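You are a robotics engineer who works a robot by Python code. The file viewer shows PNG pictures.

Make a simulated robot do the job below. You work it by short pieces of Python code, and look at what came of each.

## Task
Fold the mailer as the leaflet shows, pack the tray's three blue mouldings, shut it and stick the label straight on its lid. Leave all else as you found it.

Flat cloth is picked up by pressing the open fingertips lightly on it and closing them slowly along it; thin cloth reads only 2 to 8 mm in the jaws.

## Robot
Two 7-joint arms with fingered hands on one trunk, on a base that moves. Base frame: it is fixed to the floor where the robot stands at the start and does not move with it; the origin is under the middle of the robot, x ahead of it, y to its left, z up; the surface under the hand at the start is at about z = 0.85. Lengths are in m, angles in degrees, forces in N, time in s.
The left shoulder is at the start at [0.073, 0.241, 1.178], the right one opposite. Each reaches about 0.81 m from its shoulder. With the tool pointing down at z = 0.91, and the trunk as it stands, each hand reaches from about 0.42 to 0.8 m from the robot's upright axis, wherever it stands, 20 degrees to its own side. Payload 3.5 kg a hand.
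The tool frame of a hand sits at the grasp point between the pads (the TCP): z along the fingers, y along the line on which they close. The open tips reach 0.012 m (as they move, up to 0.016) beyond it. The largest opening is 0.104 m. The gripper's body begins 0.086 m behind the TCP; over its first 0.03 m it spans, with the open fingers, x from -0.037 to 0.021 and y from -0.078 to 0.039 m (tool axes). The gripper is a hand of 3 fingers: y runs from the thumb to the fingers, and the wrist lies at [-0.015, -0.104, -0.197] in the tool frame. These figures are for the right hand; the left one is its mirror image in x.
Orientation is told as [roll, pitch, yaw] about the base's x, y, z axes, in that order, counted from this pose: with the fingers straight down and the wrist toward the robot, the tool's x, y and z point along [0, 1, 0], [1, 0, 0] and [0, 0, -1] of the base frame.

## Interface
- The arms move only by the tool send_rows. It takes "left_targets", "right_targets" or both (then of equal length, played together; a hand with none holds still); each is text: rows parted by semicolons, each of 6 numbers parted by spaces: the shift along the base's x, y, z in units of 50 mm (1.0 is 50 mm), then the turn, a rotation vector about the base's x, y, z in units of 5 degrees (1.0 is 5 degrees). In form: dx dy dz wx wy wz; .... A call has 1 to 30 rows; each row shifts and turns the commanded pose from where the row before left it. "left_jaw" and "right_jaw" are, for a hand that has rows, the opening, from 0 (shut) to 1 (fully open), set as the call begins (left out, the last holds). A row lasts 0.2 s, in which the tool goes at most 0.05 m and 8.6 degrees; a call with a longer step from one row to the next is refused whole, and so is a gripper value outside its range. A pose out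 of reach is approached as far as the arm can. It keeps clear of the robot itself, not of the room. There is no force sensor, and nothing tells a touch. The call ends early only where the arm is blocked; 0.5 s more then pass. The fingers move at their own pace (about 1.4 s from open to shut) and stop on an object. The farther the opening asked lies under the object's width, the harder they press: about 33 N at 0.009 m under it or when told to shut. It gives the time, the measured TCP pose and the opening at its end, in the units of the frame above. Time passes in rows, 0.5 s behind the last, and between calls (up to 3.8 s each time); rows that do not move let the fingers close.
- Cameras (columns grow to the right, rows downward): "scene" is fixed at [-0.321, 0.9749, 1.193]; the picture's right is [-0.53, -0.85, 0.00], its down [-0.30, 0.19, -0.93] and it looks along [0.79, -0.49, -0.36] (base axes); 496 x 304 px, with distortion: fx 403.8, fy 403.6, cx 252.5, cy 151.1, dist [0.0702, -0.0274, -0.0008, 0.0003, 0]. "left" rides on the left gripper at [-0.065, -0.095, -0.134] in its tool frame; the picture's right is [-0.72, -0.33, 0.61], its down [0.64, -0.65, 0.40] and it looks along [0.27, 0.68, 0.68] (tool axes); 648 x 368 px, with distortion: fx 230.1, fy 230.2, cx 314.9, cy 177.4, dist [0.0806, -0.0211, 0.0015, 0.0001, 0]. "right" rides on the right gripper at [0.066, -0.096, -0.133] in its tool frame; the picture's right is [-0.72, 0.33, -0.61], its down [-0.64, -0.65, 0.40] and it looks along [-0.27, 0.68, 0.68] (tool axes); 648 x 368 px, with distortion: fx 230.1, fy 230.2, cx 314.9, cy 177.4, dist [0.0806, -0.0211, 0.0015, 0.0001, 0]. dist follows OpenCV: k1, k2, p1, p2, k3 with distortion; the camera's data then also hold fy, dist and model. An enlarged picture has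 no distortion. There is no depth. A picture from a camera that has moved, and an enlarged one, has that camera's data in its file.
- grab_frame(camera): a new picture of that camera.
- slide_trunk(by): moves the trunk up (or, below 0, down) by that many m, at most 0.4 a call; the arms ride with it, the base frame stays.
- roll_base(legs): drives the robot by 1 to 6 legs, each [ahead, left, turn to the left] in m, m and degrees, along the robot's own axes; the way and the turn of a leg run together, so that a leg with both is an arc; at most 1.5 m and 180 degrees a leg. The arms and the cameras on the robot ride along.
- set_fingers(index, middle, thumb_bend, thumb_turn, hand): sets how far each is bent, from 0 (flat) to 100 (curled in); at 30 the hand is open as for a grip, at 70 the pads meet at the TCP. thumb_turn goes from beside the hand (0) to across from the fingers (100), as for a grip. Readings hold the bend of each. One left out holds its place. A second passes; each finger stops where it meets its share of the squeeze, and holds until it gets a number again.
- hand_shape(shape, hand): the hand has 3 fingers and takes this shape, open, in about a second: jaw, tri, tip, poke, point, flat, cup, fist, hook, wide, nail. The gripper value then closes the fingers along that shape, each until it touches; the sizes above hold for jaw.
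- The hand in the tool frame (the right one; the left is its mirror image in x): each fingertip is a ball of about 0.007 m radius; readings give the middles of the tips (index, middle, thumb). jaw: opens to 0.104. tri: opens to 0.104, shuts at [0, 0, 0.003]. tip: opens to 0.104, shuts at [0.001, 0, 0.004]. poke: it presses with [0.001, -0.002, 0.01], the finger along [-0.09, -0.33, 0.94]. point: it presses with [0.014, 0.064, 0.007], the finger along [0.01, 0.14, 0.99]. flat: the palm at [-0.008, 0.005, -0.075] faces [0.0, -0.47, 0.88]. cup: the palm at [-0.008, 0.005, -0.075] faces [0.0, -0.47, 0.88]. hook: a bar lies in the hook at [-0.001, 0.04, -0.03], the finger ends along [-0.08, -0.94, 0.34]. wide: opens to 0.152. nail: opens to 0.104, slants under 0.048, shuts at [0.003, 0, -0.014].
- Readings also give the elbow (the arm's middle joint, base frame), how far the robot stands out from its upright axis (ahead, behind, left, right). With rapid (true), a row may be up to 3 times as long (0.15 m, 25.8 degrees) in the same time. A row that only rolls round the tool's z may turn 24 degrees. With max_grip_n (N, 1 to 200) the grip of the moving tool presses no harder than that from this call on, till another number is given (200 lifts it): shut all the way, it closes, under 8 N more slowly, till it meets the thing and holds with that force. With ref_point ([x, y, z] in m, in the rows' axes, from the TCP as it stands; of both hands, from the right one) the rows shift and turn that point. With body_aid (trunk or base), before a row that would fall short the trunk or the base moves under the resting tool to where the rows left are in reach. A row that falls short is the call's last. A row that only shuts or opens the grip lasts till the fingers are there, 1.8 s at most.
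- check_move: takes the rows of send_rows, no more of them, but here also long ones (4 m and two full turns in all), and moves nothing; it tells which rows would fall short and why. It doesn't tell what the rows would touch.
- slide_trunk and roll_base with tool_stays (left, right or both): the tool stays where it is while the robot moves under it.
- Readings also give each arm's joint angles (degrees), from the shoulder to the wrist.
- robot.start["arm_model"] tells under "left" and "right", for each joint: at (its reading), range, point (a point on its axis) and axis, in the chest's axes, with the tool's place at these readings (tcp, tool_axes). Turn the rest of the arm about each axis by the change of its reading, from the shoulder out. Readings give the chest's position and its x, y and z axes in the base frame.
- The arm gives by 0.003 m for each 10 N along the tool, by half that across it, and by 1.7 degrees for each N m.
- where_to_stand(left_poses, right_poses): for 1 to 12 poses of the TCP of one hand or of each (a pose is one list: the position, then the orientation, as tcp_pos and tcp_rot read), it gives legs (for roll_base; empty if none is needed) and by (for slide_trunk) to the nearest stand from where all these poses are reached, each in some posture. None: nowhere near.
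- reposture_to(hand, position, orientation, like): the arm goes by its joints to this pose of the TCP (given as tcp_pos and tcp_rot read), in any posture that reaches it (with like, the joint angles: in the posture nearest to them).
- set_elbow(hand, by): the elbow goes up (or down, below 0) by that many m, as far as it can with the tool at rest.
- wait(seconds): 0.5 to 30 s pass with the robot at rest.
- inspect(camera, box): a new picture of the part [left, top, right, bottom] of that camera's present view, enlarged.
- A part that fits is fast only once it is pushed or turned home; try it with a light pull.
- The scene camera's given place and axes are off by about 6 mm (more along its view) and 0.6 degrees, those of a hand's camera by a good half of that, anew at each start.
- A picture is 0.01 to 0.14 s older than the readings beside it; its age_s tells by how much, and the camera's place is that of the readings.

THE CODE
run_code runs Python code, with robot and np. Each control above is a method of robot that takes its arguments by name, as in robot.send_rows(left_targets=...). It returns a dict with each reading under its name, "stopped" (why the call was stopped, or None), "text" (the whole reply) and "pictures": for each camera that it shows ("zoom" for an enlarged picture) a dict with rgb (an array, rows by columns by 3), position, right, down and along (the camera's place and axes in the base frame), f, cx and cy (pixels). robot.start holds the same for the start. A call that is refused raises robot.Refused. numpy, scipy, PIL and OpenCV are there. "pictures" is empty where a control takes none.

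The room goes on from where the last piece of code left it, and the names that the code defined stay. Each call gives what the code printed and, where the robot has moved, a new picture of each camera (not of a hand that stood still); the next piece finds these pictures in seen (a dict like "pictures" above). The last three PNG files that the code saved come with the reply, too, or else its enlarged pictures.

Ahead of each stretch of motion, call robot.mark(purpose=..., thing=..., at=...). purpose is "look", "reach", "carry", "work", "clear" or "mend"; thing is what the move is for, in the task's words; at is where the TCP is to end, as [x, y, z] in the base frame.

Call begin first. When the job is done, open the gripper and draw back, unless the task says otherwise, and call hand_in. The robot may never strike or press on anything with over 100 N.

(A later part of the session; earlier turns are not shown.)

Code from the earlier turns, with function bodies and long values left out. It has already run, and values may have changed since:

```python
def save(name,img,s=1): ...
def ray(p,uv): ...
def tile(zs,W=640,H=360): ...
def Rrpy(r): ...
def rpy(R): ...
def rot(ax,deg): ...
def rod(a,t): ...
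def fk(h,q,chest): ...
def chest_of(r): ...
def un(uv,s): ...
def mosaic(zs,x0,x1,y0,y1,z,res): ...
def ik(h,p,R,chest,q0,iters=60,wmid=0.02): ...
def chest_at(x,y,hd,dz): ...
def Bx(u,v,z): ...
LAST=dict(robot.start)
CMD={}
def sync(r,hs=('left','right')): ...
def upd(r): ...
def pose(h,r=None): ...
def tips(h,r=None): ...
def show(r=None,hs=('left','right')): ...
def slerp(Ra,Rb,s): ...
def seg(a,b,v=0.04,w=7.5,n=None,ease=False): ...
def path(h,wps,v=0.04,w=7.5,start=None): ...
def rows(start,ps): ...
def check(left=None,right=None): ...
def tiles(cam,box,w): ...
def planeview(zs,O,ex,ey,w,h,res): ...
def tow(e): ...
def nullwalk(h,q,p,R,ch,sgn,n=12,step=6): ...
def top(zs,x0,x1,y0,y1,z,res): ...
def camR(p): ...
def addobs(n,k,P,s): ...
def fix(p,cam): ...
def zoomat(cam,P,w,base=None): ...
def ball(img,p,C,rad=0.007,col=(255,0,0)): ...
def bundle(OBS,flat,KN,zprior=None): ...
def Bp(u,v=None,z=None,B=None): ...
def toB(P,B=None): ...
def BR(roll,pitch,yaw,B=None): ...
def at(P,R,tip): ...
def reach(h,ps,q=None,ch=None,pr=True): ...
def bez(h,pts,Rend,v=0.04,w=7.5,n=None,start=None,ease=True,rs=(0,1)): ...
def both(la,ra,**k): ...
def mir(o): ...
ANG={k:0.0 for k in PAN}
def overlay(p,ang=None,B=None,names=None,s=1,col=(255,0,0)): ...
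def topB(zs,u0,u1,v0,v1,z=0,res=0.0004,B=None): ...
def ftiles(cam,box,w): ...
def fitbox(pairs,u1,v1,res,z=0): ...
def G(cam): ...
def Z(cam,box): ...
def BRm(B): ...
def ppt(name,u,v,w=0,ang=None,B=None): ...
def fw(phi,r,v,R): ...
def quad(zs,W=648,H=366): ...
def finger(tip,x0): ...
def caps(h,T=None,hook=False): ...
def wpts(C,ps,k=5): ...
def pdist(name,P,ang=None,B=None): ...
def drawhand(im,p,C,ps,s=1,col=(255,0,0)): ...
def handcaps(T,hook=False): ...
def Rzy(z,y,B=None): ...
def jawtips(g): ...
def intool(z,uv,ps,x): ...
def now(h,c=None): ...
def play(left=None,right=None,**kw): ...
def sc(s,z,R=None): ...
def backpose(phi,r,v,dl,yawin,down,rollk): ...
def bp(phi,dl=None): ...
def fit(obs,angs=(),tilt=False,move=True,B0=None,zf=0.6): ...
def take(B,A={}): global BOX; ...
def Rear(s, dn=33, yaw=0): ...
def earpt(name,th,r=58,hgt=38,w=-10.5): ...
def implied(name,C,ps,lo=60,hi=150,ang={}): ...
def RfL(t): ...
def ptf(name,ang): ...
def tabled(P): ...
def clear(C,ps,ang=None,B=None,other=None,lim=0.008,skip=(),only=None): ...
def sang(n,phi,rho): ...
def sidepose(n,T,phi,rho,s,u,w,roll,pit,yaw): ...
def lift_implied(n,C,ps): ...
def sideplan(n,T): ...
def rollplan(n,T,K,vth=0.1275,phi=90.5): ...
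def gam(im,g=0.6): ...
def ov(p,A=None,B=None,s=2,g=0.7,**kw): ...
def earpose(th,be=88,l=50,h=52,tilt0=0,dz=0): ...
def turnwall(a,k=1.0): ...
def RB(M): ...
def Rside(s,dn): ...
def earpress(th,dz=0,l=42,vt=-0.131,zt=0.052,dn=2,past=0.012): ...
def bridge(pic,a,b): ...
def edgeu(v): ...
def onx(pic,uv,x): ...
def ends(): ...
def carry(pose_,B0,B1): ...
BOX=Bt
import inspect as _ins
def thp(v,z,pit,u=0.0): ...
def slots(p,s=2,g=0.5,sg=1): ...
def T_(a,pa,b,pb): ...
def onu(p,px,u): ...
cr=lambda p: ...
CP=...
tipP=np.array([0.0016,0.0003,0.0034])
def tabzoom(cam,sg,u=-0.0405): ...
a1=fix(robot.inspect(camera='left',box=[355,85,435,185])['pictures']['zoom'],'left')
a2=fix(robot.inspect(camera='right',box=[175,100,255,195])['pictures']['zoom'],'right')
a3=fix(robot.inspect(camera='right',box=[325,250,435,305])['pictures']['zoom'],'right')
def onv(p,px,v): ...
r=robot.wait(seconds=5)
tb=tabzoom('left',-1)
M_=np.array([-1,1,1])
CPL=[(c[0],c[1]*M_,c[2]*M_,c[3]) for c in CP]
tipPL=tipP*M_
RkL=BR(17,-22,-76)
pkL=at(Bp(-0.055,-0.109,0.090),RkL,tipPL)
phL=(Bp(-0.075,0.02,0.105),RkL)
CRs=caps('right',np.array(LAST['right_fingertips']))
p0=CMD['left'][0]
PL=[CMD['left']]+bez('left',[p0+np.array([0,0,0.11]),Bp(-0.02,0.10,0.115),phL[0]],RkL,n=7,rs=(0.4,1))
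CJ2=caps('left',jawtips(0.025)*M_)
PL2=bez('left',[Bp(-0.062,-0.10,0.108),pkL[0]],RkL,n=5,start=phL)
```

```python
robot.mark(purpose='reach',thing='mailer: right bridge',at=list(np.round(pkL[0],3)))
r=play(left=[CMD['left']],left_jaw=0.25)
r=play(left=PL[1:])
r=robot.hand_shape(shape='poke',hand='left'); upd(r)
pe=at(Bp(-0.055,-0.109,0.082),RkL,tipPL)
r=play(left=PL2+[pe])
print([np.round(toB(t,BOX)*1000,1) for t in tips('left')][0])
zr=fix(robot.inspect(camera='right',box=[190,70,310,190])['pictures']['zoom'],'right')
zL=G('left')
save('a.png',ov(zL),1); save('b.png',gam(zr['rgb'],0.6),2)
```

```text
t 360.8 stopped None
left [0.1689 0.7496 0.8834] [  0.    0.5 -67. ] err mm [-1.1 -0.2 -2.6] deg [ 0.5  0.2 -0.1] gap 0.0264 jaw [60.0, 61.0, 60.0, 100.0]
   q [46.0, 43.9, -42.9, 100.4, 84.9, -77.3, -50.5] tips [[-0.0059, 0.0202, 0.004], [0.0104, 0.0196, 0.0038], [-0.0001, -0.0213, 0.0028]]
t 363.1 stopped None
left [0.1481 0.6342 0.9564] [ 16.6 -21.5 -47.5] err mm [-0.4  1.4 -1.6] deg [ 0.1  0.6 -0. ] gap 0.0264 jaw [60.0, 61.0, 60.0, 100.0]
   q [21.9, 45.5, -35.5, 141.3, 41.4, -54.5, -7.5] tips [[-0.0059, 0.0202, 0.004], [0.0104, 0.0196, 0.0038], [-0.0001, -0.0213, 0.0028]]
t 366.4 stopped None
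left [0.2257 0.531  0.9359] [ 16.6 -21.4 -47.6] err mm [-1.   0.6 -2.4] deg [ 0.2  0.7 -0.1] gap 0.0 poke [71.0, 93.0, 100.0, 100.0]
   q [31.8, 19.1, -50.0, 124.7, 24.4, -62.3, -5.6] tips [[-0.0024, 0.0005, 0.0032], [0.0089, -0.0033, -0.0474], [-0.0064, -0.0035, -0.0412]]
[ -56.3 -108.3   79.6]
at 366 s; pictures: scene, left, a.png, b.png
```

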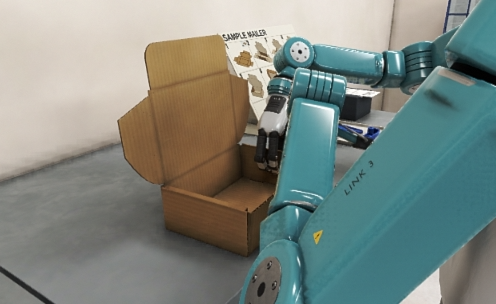

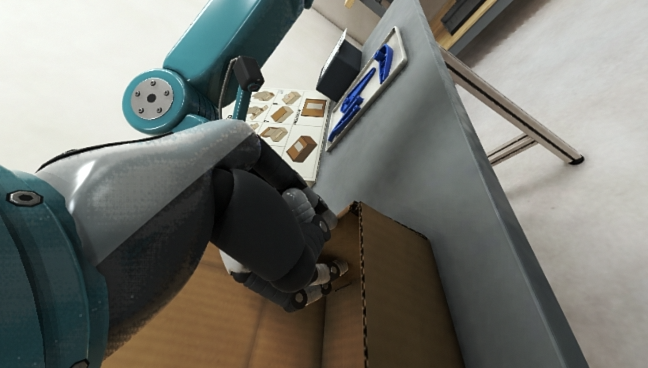

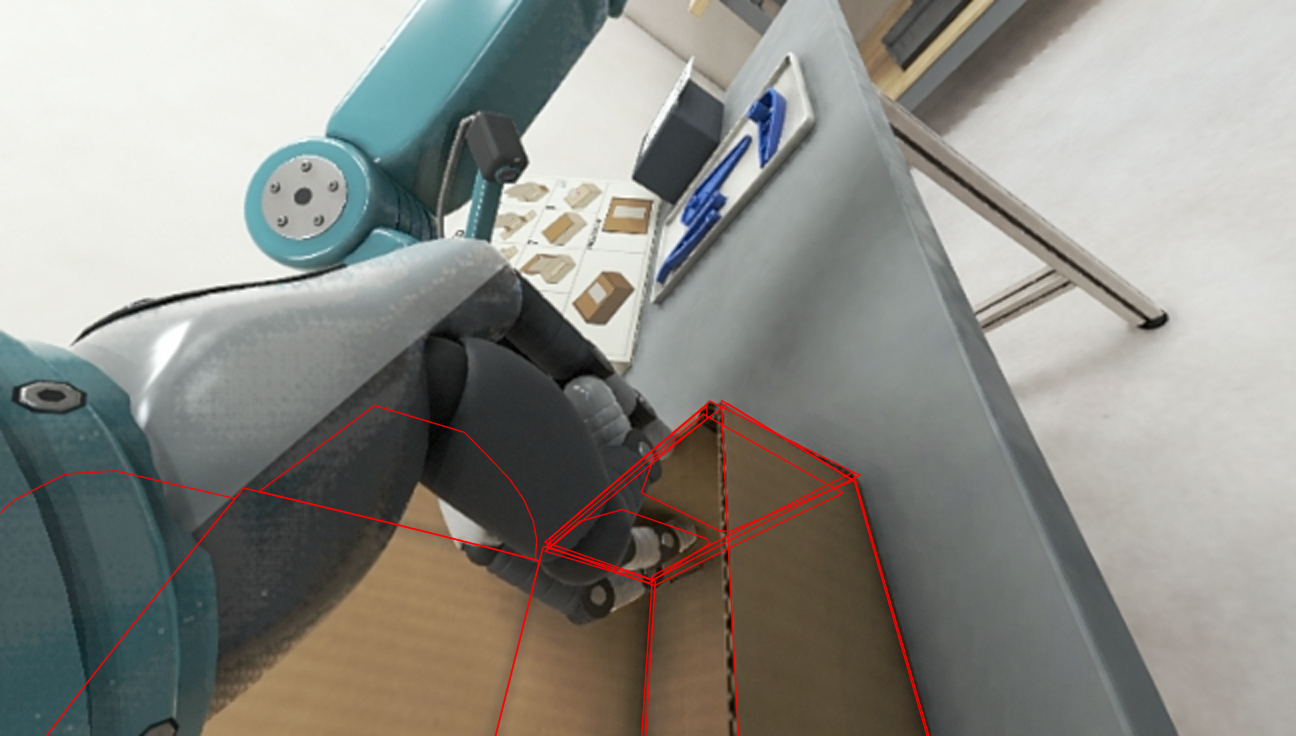

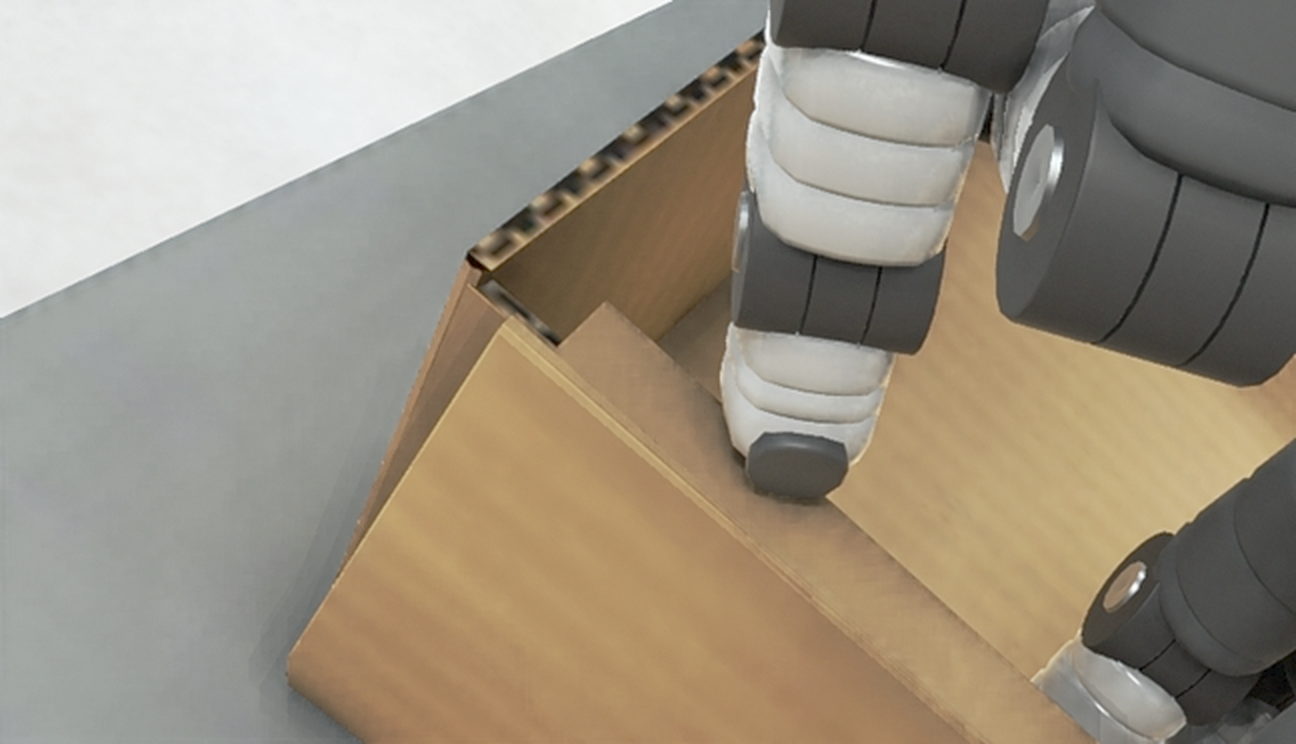

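```python
r=play(right=[CMD['right']],max_grip_n=10)
pe=at(Bp(-0.054,-0.1045,0.068),RkL,tipPL)
robot.mark(purpose='work',thing='mailer: right tabs into the slots',at=list(np.round(pe[0],3)))
z0=fix(robot.inspect(camera='left',box=[320,268,365,303])['pictures']['zoom'],'left')
r=play(left=seg(CMD['left'],pe,n=5),max_grip_n=200)
print([np.round(toB(t,BOX)*1000,1) for t in tips('left')][0])
r=robot.wait(seconds=8); upd(r); show(r,('left',))
print([np.round(toB(t,BOX)*1000,1) for t in tips('left')][0])
zr=fix(robot.inspect(camera='right',box=[190,70,310,190])['pictures']['zoom'],'right')
z1=fix(robot.inspect(camera='left',box=[320,268,365,303])['pictures']['zoom'],'left')
z2=fix(robot.inspect(camera='left',box=[320,190,385,235])['pictures']['zoom'],'left')
save('a.png',np.hstack([gam(z0['rgb'],0.45),gam(z1['rgb'],0.45)]),1); save('b.png',gam(zr['rgb'],0.6),2); save('c.png',gam(z2['rgb'],0.5),2)
```

```text
t 367.2 stopped None
right [0.2786 0.55   0.89  ] [ -0.4   0.2 118.5] err mm [-0.3  0.8  3. ] deg [ 0.  -0.4  0.1] gap 0.0112 jaw [70.0, 70.0, 67.0, 100.0]
   q [61.4, 24.4, -59.2, 86.1, 83.3, -74.7, -48.8] tips [[0.0054, 0.0092, 0.0031], [-0.0106, 0.0092, 0.0007], [-0.0005, -0.0095, 0.0018]]
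t 368.9 stopped None
left [0.2234 0.5327 0.934 ] [ 16.9 -22.8 -47.8] err mm [-2.  -2.1  9.7] deg [-0.7 -0.5 -0.2] gap 0.0 poke [70.0, 93.0, 100.0, 100.0]
   q [30.7, 20.4, -49.7, 125.1, 24.6, -59.8, -6.1] tips [[-0.0019, 0.004, 0.0043], [0.0089, -0.0033, -0.0474], [-0.0064, -0.0035, -0.0412]]
[ -55.9 -109.1   78.2]
t 376.9 stopped None
left [0.2254 0.5327 0.9353] [ 17.1 -22.9 -47.9] err mm [ 0.  -2.1 11. ] deg [-0.6 -0.7 -0.2] gap 0.0 poke [71.0, 93.0, 100.0, 100.0]
   q [30.7, 20.2, -49.7, 124.9, 24.4, -59.5, -6.1] tips [[-0.0021, 0.0012, 0.0035], [0.0089, -0.0033, -0.0474], [-0.0064, -0.0035, -0.0412]]
[ -55.2 -107.4   79.1]
at 377 s; pictures: scene, a.png, b.png, c.png
```

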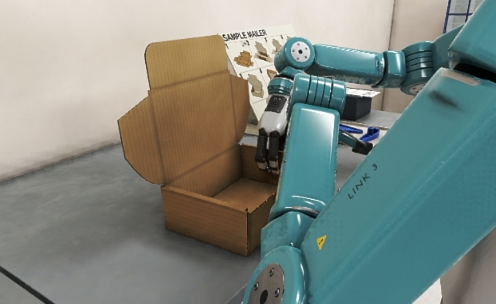

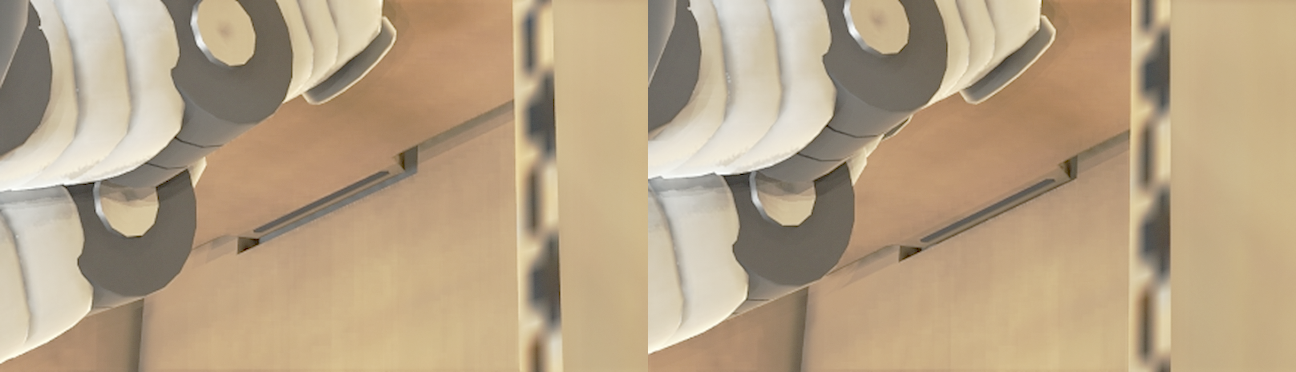

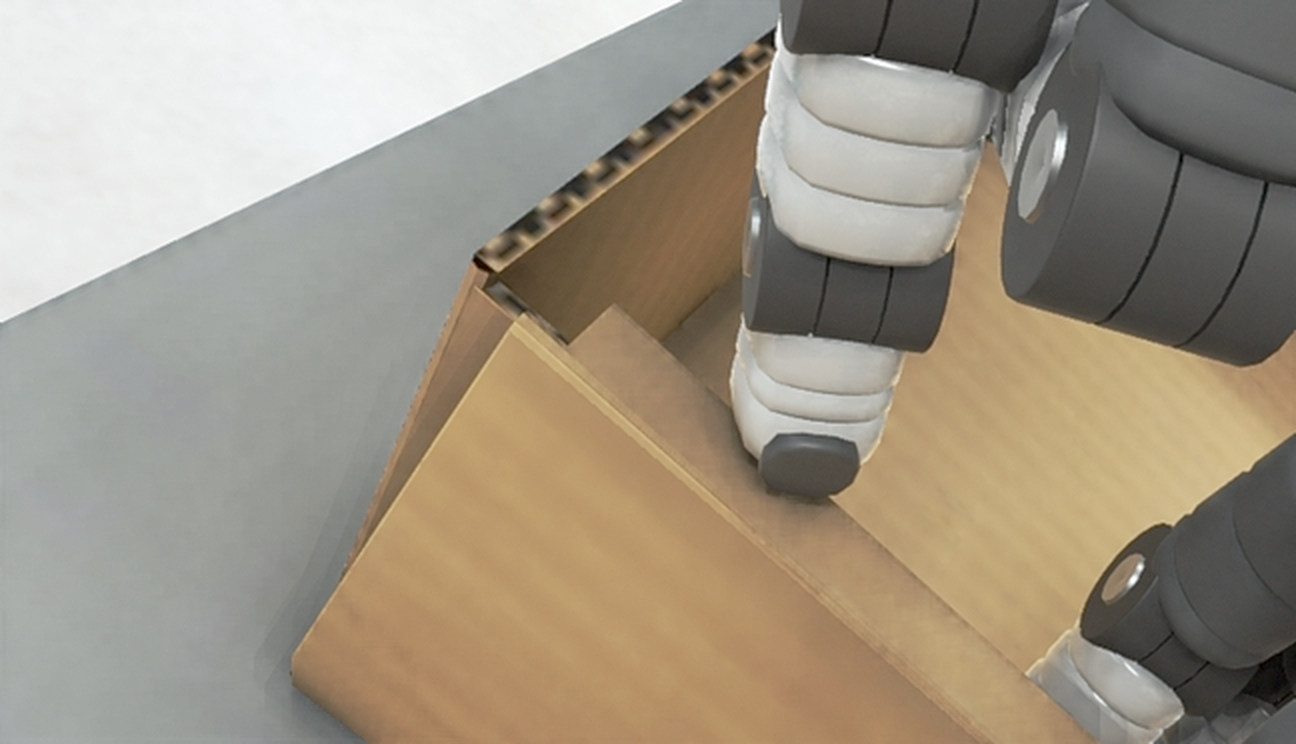

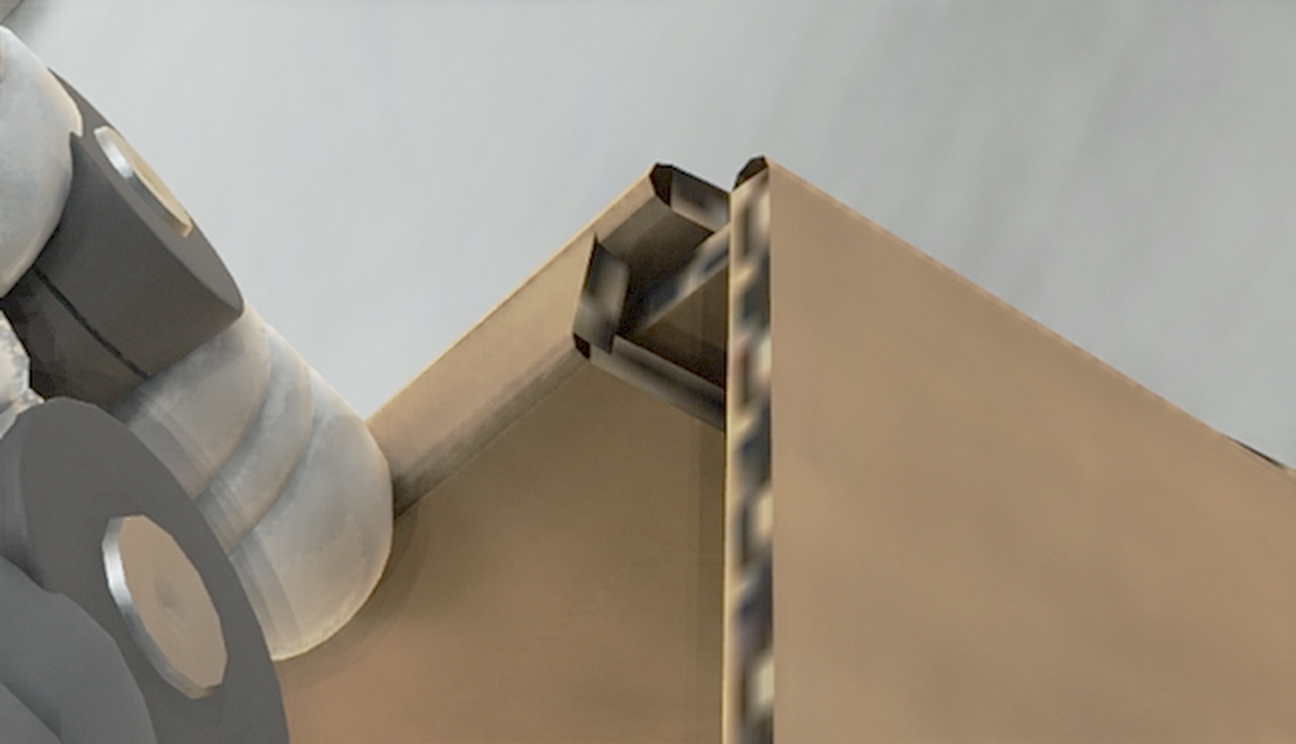

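```python
ANG.update({'front':84.8,'back':86.5,'lid':-4.4,'outR':91,'brR':80,'inR':100,'outL':90.5,'brL':80,'inL':100})
TS0=jawtips(0.02); C0=caps('right',TS0)
out=[]
for yaw in (45,60,75,90):
  for pit in (-30,-42,-54):
    for ro in (0,-15,-30):
        R_=BR(ro,pit,yaw); p=at(Bp(-0.0905,-0.100,0.052),R_,TS0[1])
        c=clear(C0,p,ANG,BOX,other=(CPL,pose('left')),lim=0.03)
        mo=min([v for k,v in c.items() if k.endswith('other')] or [30])
        rest={k:v for k,v in c.items() if not k.endswith('other') and not k.startswith('middle3')}
        mk=min(rest,key=rest.get) if rest else None
        wz=toB(p[0]+R_@np.array([-0.015,-0.104,-0.197]),BOX)
        if mo>8: print(yaw,pit,ro,mo,mk,rest.get(mk),np.round(wz*1000))
```

```text
45 -54 0 9.1 middle2-front -2.3 [-254. -269.   71.]
45 -54 -15 11.2 middle2-front -0.5 [-287. -229.   68.]
45 -54 -30 13.8 middle2-front 0.8 [-311. -183.   57.]
60 -42 -30 9.5 middle2-front -0.1 [-279. -232.  101.]
60 -54 -15 11.1 middle2-front -0.5 [-247. -275.   68.]
60 -54 -30 14.6 middle2-front 1.4 [-282. -237.   57.]
75 -42 -30 11.5 middle2-front 0.9 [-239. -277.  101.]
75 -54 -15 10.6 middle2-front -0.6 [-197. -310.   68.]
75 -54 -30 14.9 middle2-front 1.7 [-240. -282.   57.]
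90 -30 -30 9.9 middle2-front 1.8 [-188. -294.  144.]
90 -42 -30 12.1 middle2-front 1.7 [-188. -309.  101.]
90 -54 -15 9.3 middle2-front -0.9 [-139. -330.   68.]
90 -54 -30 14.8 middle2-front 1.7 [-188. -315.   57.]
at 377 s; pictures: none, as the robot has not moved
```

```python
TS0=jawtips(0.026); C0=caps('right',TS0)
Rw=BR(-28,-40,88)
pw0=at(Bp(-0.100,-0.100,0.050),Rw,TS0[1]); pw1=at(Bp(-0.0845,-0.100,0.050),Rw,TS0[1])
p0=CMD['right'][0]
upR=(p0+np.array([0,0,0.056]),BR(0,-8,90))
PR=seg(CMD['right'],upR,n=3)
mid=at(Bp(-0.075,-0.150,0.072),BR(-18,-32,89),TS0[1])
PR+=bez('right',[Bp(0,-0.165,0.10),mid[0]],mid[1],n=5,start=upR)
PR+=bez('right',[at(Bp(-0.108,-0.14,0.052),Rw,TS0[1])[0],pw0[0]],Rw,n=4,start=mid)
for p in PR+[pw1]: print(np.round(toB(p[0]+p[1]@TS0[1],BOX)*1000),clear(C0,p,ANG,BOX,other=(CPL,pose('left')),lim=0.008))
print(robot.check_move(right_targets=rows(CMD['right'],PR+[pw1]))['text'])
print(np.round(toB(pw1[0]+pw1[1]@np.array([0.068,-0.102,-0.139]),BOX)*1000), edgeu(-0.25))
```

```text
[ 11. -94.  49.] {}
[ 11. -94.  69.] {'index3-inR': 7.8}
[ 11. -94.  89.] {}
[   9. -108.   92.] {}
[  -0. -125.   94.] {'index1-other': -0.5, 'index2-other': -0.7}
[ -22. -139.   90.] {'index1-other': -19.1, 'index2-other': -18.8, 'index3-other': -4.0, 'middle1-other': -3.6, 'middle2-other': -3.3}
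[ -50. -147.   81.] {'index1-other': -10.6, 'index2-other': -10.3, 'index3-other': -4.9, 'middle1-other': -10.8, 'middle2-other': -10.5, 'middle3-other': -4.9}
[ -75. -150.   72.] {'middle1-other': 0.7, 'middle2-other': 1.0, 'middle3-other': 5.7}
[ -87. -144.   64.] {}
[ -98. -132.   56.] {}
[-102. -114.   51.] {}
[-100. -100.   50.] {}
[ -85. -100.   50.] {'middle2-front': -4.4, 'middle3-front': -5.5, 'middle3-feR': 7.1, 'middle3-inR': 7.8, 'middle1-other': 6.8, 'middle2-other': 7.1}
every row is in reach
right fingertips at the last pose, as now bent (base frame): [[0.186, 0.512, 0.893], [0.201, 0.513, 0.9], [0.198, 0.499, 0.883]]
[-227. -247.   39.] -0.1401450826233021
at 377 s; pictures: scene
```

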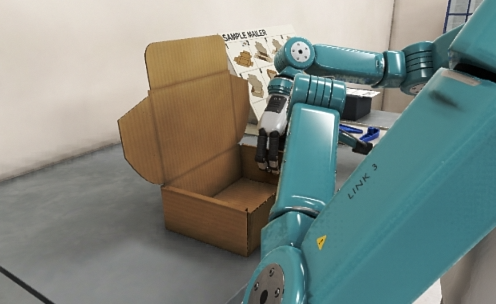

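```python
upR=(p0+np.array([0,0,0.056]),BR(0,-4,90))
PR=seg(CMD['right'],upR,n=2)
mid=at(Bp(-0.07,-0.178,0.066),BR(-16,-30,89),TS0[1])
PR+=bez('right',[Bp(0,-0.175,0.10),Bp(-0.01,-0.205,0.08),mid[0]],mid[1],n=5,start=upR)
PR+=bez('right',[at(Bp(-0.112,-0.165,0.050),Rw,TS0[1])[0],pw0[0]],Rw,n=4,start=mid)
for p in PR+[pw1]: print(np.round(toB(p[0]+p[1]@TS0[1],BOX)*1000),clear(C0,p,ANG,BOX,other=(CPL,pose('left')),lim=0.008))
print(robot.check_move(right_targets=rows(CMD['right'],PR+[pw1]))['text'])
```

```text
[ 11. -94.  58.] {'index3-inR': 7.8}
[ 11. -94.  87.] {}
[  11. -119.   92.] {}
[   5. -148.   92.] {'index1-other': 4.8, 'index2-other': 5.1}
[ -12. -170.   85.] {}
[ -41. -178.   75.] {}
[ -70. -178.   66.] {}
[ -85. -170.   59.] {}
[ -98. -151.   53.] {}
[-103. -124.   50.] {}
[-100. -100.   50.] {}
[ -85. -100.   50.] {'middle2-front': -4.4, 'middle3-front': -5.5, 'middle3-feR': 7.1, 'middle3-inR': 7.8, 'middle1-other': 6.8, 'middle2-other': 7.1}
every row is in reach
right fingertips at the last pose, as now bent (base frame): [[0.186, 0.513, 0.893], [0.201, 0.513, 0.9], [0.198, 0.499, 0.883]]
at 377 s; pictures: scene
```

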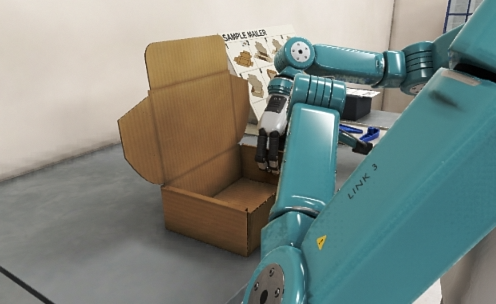

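```python
PR=seg(CMD['right'],upR,n=2)
PR+=bez('right',[Bp(0.008,-0.175,0.104),Bp(0.0,-0.21,0.08),mid[0]],mid[1],n=5,start=upR)
PR+=bez('right',[at(Bp(-0.112,-0.165,0.050),Rw,TS0[1])[0],pw0[0]],Rw,n=4,start=mid)
r=robot.wait(seconds=12); upd(r)
robot.mark(purpose='work',thing='mailer: front wall upright',at=list(np.round(pw1[0],3)))
r=play(right=[CMD['right']],right_jaw=0.25,max_grip_n=200)
pw05=at(Bp(-0.087,-0.100,0.050),Rw,TS0[1])
r=play(right=PR+seg(pw0,pw05,n=3))
print([np.round(toB(t,BOX)*1000,1) for t in tips('right')]); show(r,('left',))
print([np.round(toB(t,BOX)*1000,1) for t in tips('left')][0])
z1=fix(robot.inspect(camera='left',box=[320,268,365,303])['pictures']['zoom'],'left')
z2=fix(robot.inspect(camera='left',box=[320,190,385,235])['pictures']['zoom'],'left')
zR=G('right')
save('a.png',gam(z1['rgb'],0.45),2); save('b.png',ov(zR),1); save('c.png',gam(z2['rgb'],0.5),2)
```

```text
t 390.9 stopped None
right [0.2783 0.55   0.8899] [ -0.6   0.3 118.5] err mm [-0.6  0.8  2.9] deg [ 0.  -0.7  0.1] gap 0.0275 jaw [61.0, 61.0, 59.0, 100.0]
   q [61.3, 24.3, -59.2, 85.6, 83.3, -74.5, -49.3] tips [[0.0064, 0.0195, 0.0023], [-0.0113, 0.0197, 0.0041], [-0.0001, -0.021, 0.0038]]
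t 394.2 stopped None
right [0.1902 0.5042 0.8911] [-28.3 -39.6 116.7] err mm [-1.1  1.9  2.8] deg [-0.3 -0.4  0.1] gap 0.0276 jaw [61.0, 61.0, 59.0, 100.0]
   q [8.5, 42.0, -32.6, 116.9, 105.3, -33.2, -93.6] tips [[0.0064, 0.0195, 0.0023], [-0.0101, 0.0189, 0.0037], [-0.0001, -0.021, 0.0038]]
[array([-103.4,  -94.6,   46.6]), array([-88.4, -99.7,  51.3]), array([ -97.9, -127.1,   22.2])]
t 394.2 stopped None
left [0.2225 0.5316 0.936 ] [ 16.8 -22.6 -47.9] err mm [-2.9 -3.2 11.7] deg [-0.6 -0.3 -0.4] gap 0.0 poke [71.0, 93.0, 100.0, 100.0]
   q [30.5, 20.5, -49.8, 125.1, 24.6, -59.6, -6.1] tips [[-0.002, 0.0008, 0.0035], [0.0089, -0.0033, -0.0474], [-0.0064, -0.0035, -0.0412]]
[ -58.3 -106.6   79.7]
at 394 s; pictures: scene, right, a.png, b.png, c.png
```

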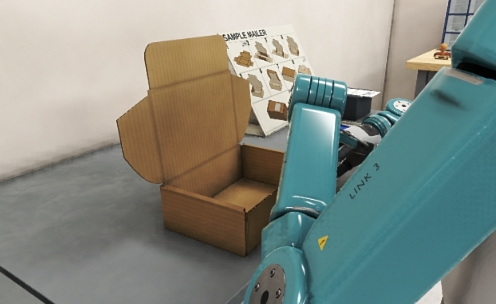

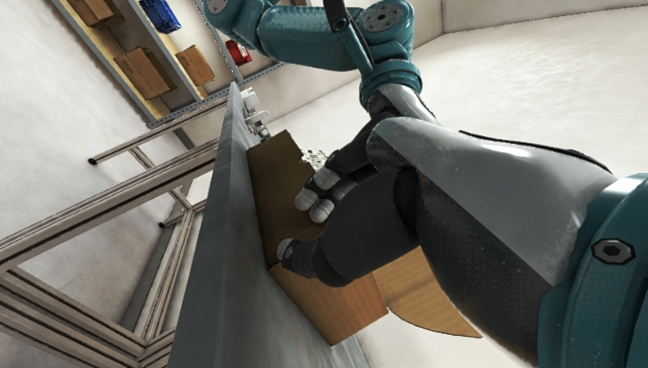

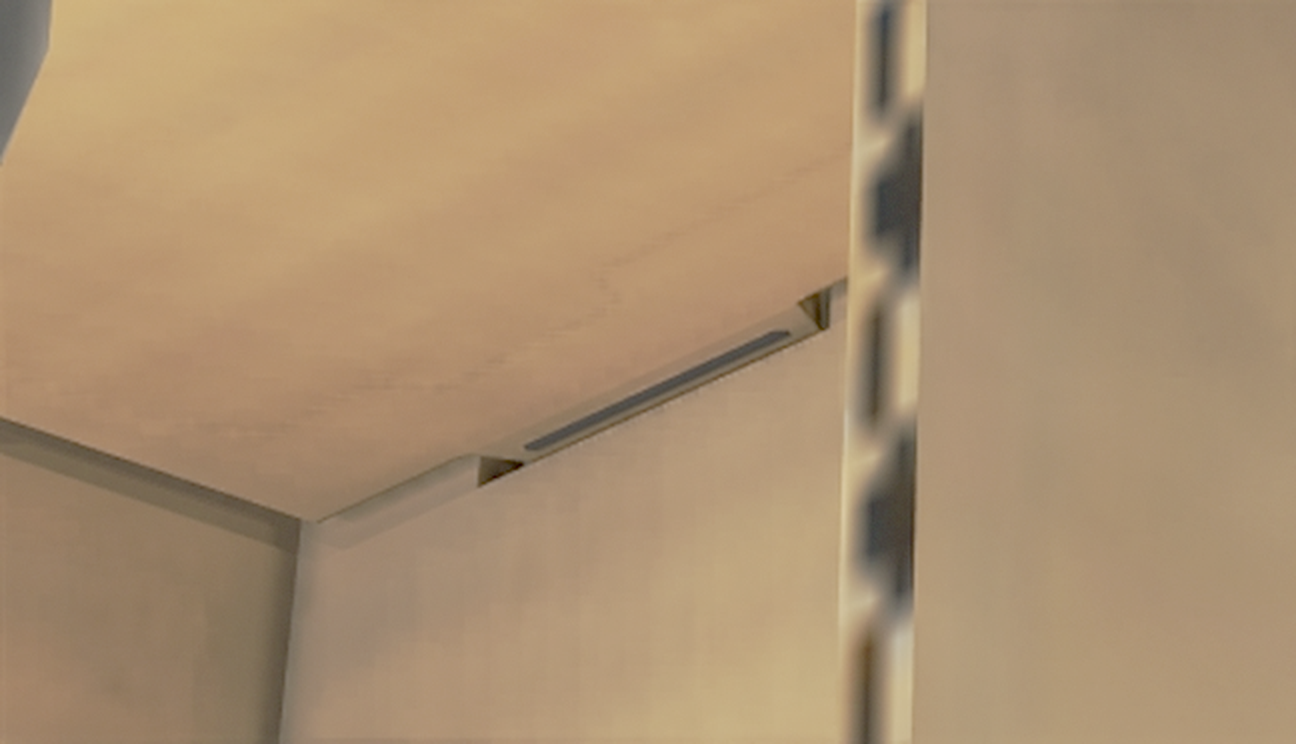

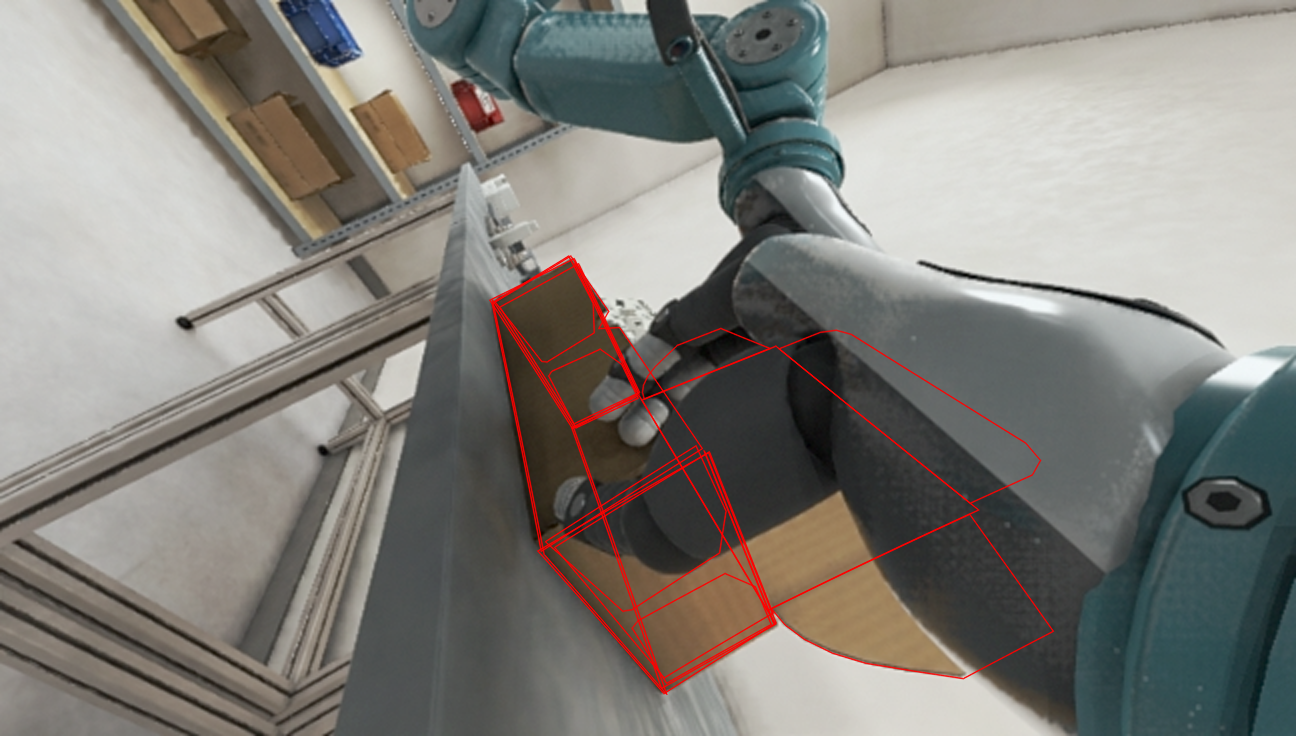

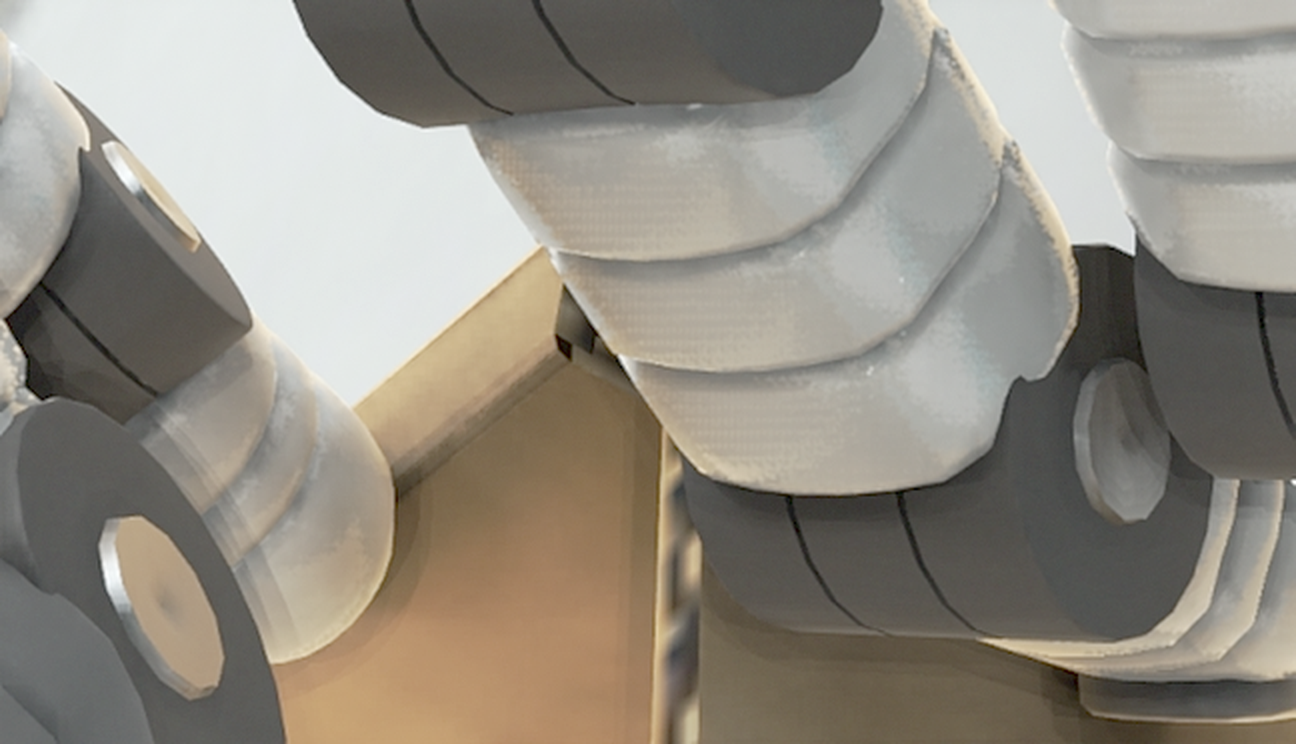

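```python
pw2=at(Bp(-0.0815,-0.100,0.050),Rw,TS0[1])
r=play(right=seg(CMD['right'],pw2,n=2))
r=robot.wait(seconds=25); upd(r); show(r,('left','right'))
print([np.round(toB(t,BOX)*1000,1) for t in tips('right')])
print([np.round(toB(t,BOX)*1000,1) for t in tips('left')][0])
z1=fix(robot.inspect(camera='left',box=[320,268,365,303])['pictures']['zoom'],'left')
z2=fix(robot.inspect(camera='left',box=[320,190,385,235])['pictures']['zoom'],'left')
zs=fix(robot.inspect(camera='scene',box=[100,20,330,280])['pictures']['zoom'],'scene')
save('a.png',gam(z1['rgb'],0.45),2); save('b.png',ov(zs),1); save('c.png',gam(z2['rgb'],0.5),2)
```

```text
t 395.2 stopped None
right [0.196  0.5044 0.8893] [-28.5 -39.6 116.8] err mm [-0.2 -0.5  1. ] deg [-0.2 -0.5  0.1] gap 0.0289 jaw [61.0, 59.0, 59.0, 100.0]
   q [8.9, 41.4, -32.3, 115.8, 105.9, -33.9, -94.5] tips [[0.0064, 0.0195, 0.0023], [-0.0103, 0.0208, 0.0043], [-0.0001, -0.021, 0.0038]]
t 420.2 stopped None
left [0.2252 0.534  0.9347] [ 17.2 -22.8 -47.8] err mm [-0.2 -0.8 10.4] deg [-0.5 -0.7 -0.1] gap 0.0 poke [68.0, 93.0, 100.0, 100.0]
   q [30.5, 20.5, -49.7, 124.8, 24.4, -59.4, -6.2] tips [[-0.0022, 0.0023, 0.0047], [0.0089, -0.0033, -0.0474], [-0.0064, -0.0035, -0.0412]]
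right [0.1962 0.5059 0.8896] [-28.3 -39.6 116.4] err mm [0.  1.  1.3] deg [-0.3 -0.4 -0.2] gap 0.0281 jaw [61.0, 60.0, 59.0, 100.0]
   q [9.1, 41.3, -32.5, 115.7, 105.5, -33.6, -94.0] tips [[0.0064, 0.0195, 0.0023], [-0.0112, 0.0196, 0.0038], [-0.0001, -0.021, 0.0038]]
[array([-97.2, -95.9,  45.1]), array([ -81.2, -100.9,   50.6]), array([ -91.9, -128.4,   20.7])]
[ -54.1 -107.5   77.9]
at 420 s; pictures: scene, right, a.png, b.png, c.png
```

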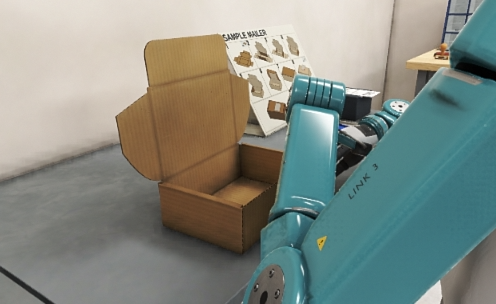

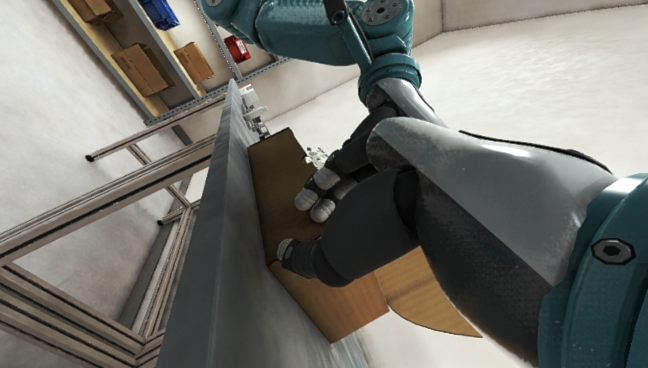

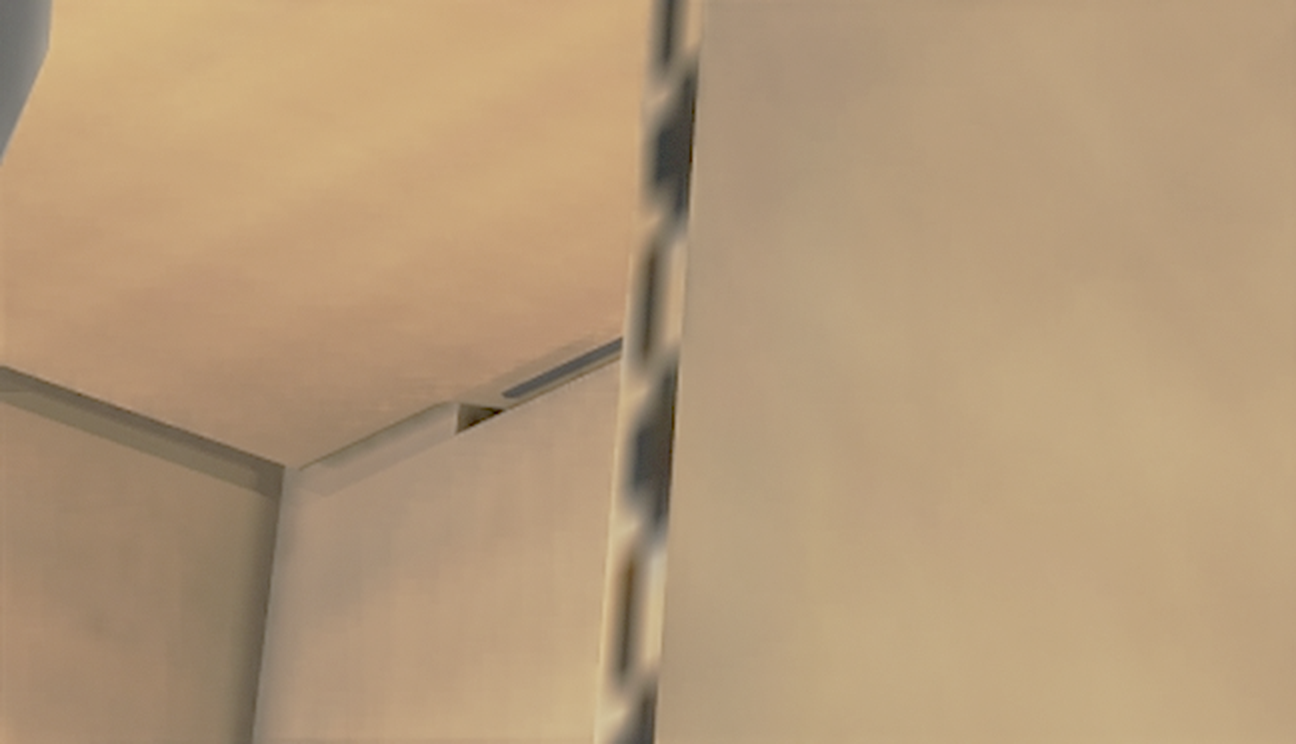

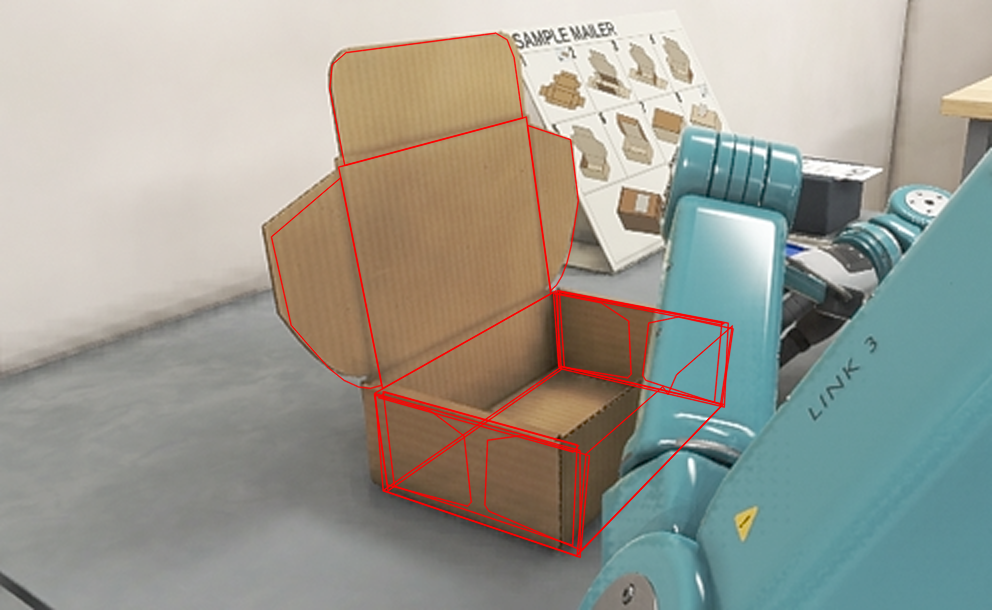

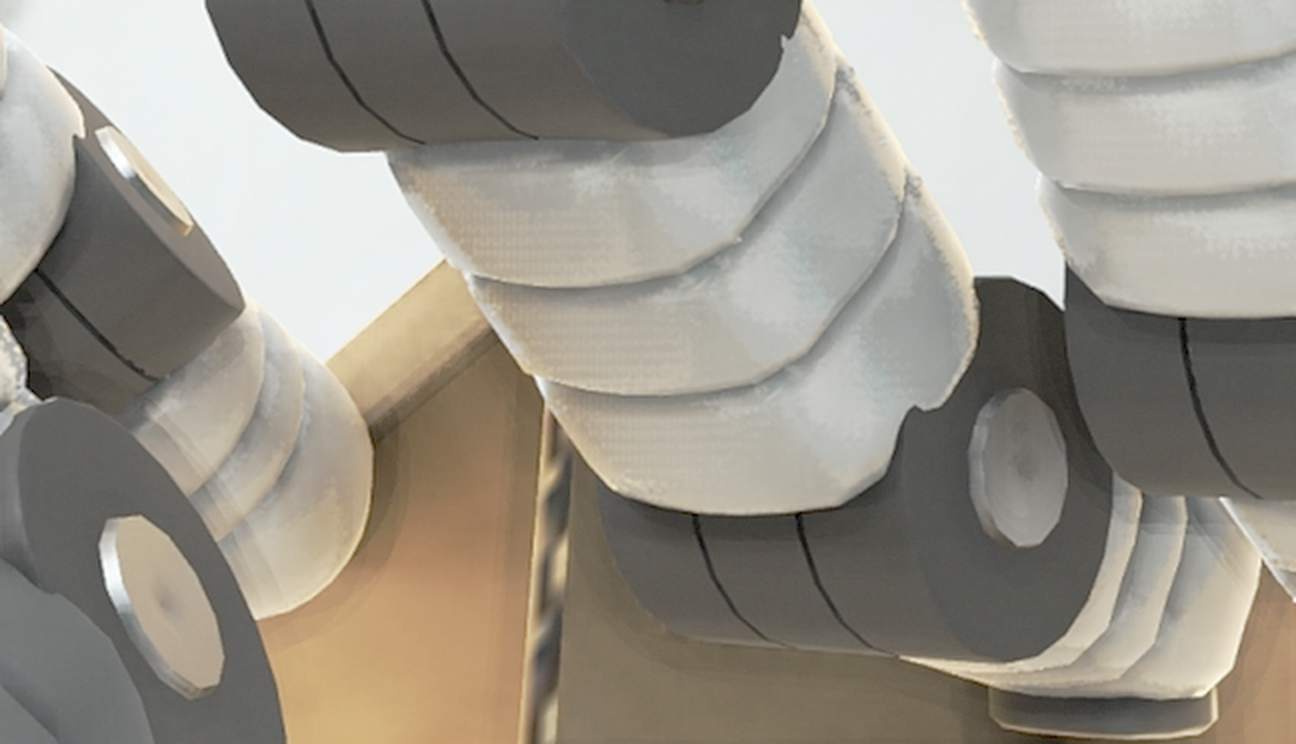

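```python
r=robot.wait(seconds=15); upd(r)
hovT=(np.array([0.455,0.255,0.985]),Rrpy(0,0,112) if _ins.signature(Rrpy).parameters.__len__()==3 else Rrpy([0,0,112]))
p0=CMD['right'][0]; eu=Bp(1,0,0)-Bp(0,0,0); ev=Bp(0,1,0)-Bp(0,0,0)
PR=bez('right',[p0-0.03*eu-0.03*ev,p0-0.03*eu-0.16*ev+np.array([0,0,0.03]),hovT[0]+np.array([-0.08,0.03,0.0]),hovT[0]],hovT[1],n=11,rs=(0.25,1))
hovL=(Bp(-0.01,0.135,0.125),BR(0,-10,-90))
p0=CMD['left'][0]
PL=[CMD['left']]*2+[(p0+np.array([0,0,0.013]),RkL)]
PL+=bez('left',[p0+np.array([-0.005,0.01,0.06]),Bp(-0.06,0.03,0.135),hovL[0]],hovL[1],n=8,rs=(0.3,1),start=PL[-1])
for pl,pr in zip(PL,PR): print(np.round(toB(pl[0],BOX)*1000),clear(CPL,pl,ANG,BOX,other=(C0,pr),lim=0.006),'| R',np.round(toB(pr[0],BOX)*1000),clear(C0,pr,ANG,BOX,lim=0.006))
print(robot.check_move(left_targets=rows(CMD['left'],PL),right_targets=rows(CMD['right'],PR))['text'])
for P_,yw in (((0.485,0.27,0.865),112),((0.48,0.185,0.865),112),((0.385,0.18,0.865),23),((0.385,0.18,0.865),-157)):
    print(P_,yw,robot.check_move(right_targets=rows(CMD['right'],PR+[(np.array(P_),rot([0,0,1],yw-112)@hovT[1] if False else BR(0,0,yw-BOX['th']))]))['text'][:300])
```

```text
[ -54. -103.   71.] {'index2-feR': 4.2, 'index3-feR': -6.3, 'index2-outR': 1.2, 'index3-outR': -6.4, 'index2-brR': 0.3, 'index3-brR': -7.3, 'index2-inR': 3.7, 'index3-inR': -6.7} | R [-100. -124.   36.] {'middle2-front': -1.2, 'middle3-front': -2.3, 'middle2-feR': 3.1, 'middle3-feR': 1.0, 'middle3-outR': 4.9}
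[ -54. -103.   71.] {'index2-feR': 4.2, 'index3-feR': -6.3, 'index2-outR': 1.2, 'index3-outR': -6.4, 'index2-brR': 0.3, 'index3-brR': -7.3, 'index2-inR': 3.7, 'index3-inR': -6.7} | R [-106. -141.   39.] {}
[ -54. -103.   84.] {'index3-feR': 5.8, 'index3-outR': 3.6, 'index3-brR': 0.9, 'index3-inR': 2.2} | R [-110. -168.   45.] {}
[-54. -98.  95.] {} | R [-108. -206.   55.] {}
[-54. -83. 108.] {} | R [-100. -250.   69.] {}
[-53. -57. 119.] {} | R [ -84. -298.   85.] {}
[-51. -19. 126.] {} | R [ -63. -344.  102.] {}
[-44.  25. 129.] {} | R [ -40. -385.  116.] {}
[-34.  70. 129.] {} | R [ -17. -418.  126.] {}
[-21. 108. 127.] {} | R [   2. -442.  131.] {}
[-10. 135. 125.] {} | R [  15. -458.  132.] {}
every row is in reach
left fingertips at the last pose, as now bent (base frame): [[0.15, 0.762, 0.973], [0.153, 0.781, 1.022], [0.141, 0.772, 1.016]]
right fingertips at the last pose, as now bent (base frame): [[0.443, 0.271, 0.984], [0.458, 0.279, 0.983], [0.464, 0.236, 0.984]]
(0.485, 0.27, 0.865) 112 right hand would fall short: row 12 (row 12: the arm is stretched; short by 0.009 m and 0.0 degrees; the last pose is in reach with the trunk moved by -0.15 m; with body_aid the robot looks for a place from which the rows are in reach)
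right fingertips at the last pose, as now bent (base frame): [[0
(0.48, 0.185, 0.865) 112 right hand would fall short: row 12 (row 12: the arm is stretched; short by 0.024 m and 0.0 degrees; the last pose is in reach with the trunk moved by -0.15 m; with body_aid the robot looks for a place from which the rows are in reach)
right fingertips at the last pose, as now bent (base frame): [[0
(0.385, 0.18, 0.865) 23 every row is in reach
right fingertips at the last pose, as now bent (base frame): [[0.401, 0.194, 0.864], [0.408, 0.179, 0.863], [0.366, 0.173, 0.864]]
(0.385, 0.18, 0.865) -157 every row is in reach
right fingertips at the last pose, as now bent (base frame): [[0.371, 0.168, 0.864], [0.363, 0.183, 0.863], [0.405, 0.189, 0.864]]
at 435 s; pictures: scene
```

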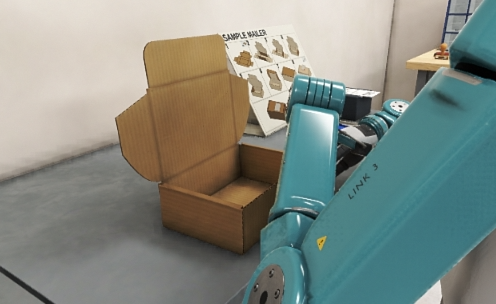

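```python
robot.mark(purpose='reach',thing='blue mouldings in the tray',at=list(np.round(hovT[0],3)))
r=play(left=PL,right=PR,right_jaw=0.55)
tb=tabzoom('left',-1)
zL=fix(robot.inspect(camera='left',box=[200,20,520,330])['pictures']['zoom'],'left')
zR=G('right')
save('a.png',gam(tb['rgb'],0.5),2); save('b.png',ov(zL),1); save('c.png',gam(zR['rgb'],0.7),2)
```

```text
t 439.0 stopped None
left [0.1524 0.7667 0.9784] [ -0.3  -9.4 -61.6] err mm [1.4 1.9 0.4] deg [ 0.4  0.5 -0. ] gap 0.0 poke [71.0, 93.0, 100.0, 100.0]
   q [44.2, 51.9, -29.7, 108.2, 98.1, -78.2, -45.1] tips [[-0.0028, -0.0018, 0.0028], [0.0089, -0.0033, -0.0474], [-0.0058, -0.0037, -0.0412]]
right [0.4559 0.2562 0.9855] [ -0.5   0.3 112. ] err mm [0.9 1.2 0.5] deg [-0.1 -0.6  0. ] gap 0.0556 jaw [49.0, 48.0, 50.0, 100.0]
   q [71.9, 46.4, -40.0, 54.3, 94.9, -102.8, -85.7] tips [[0.0067, 0.0351, 0.0034], [-0.0118, 0.0354, 0.0037], [0.0, -0.036, 0.0019]]
at 439 s; pictures: scene, right, left, a.png, b.png, c.png
```

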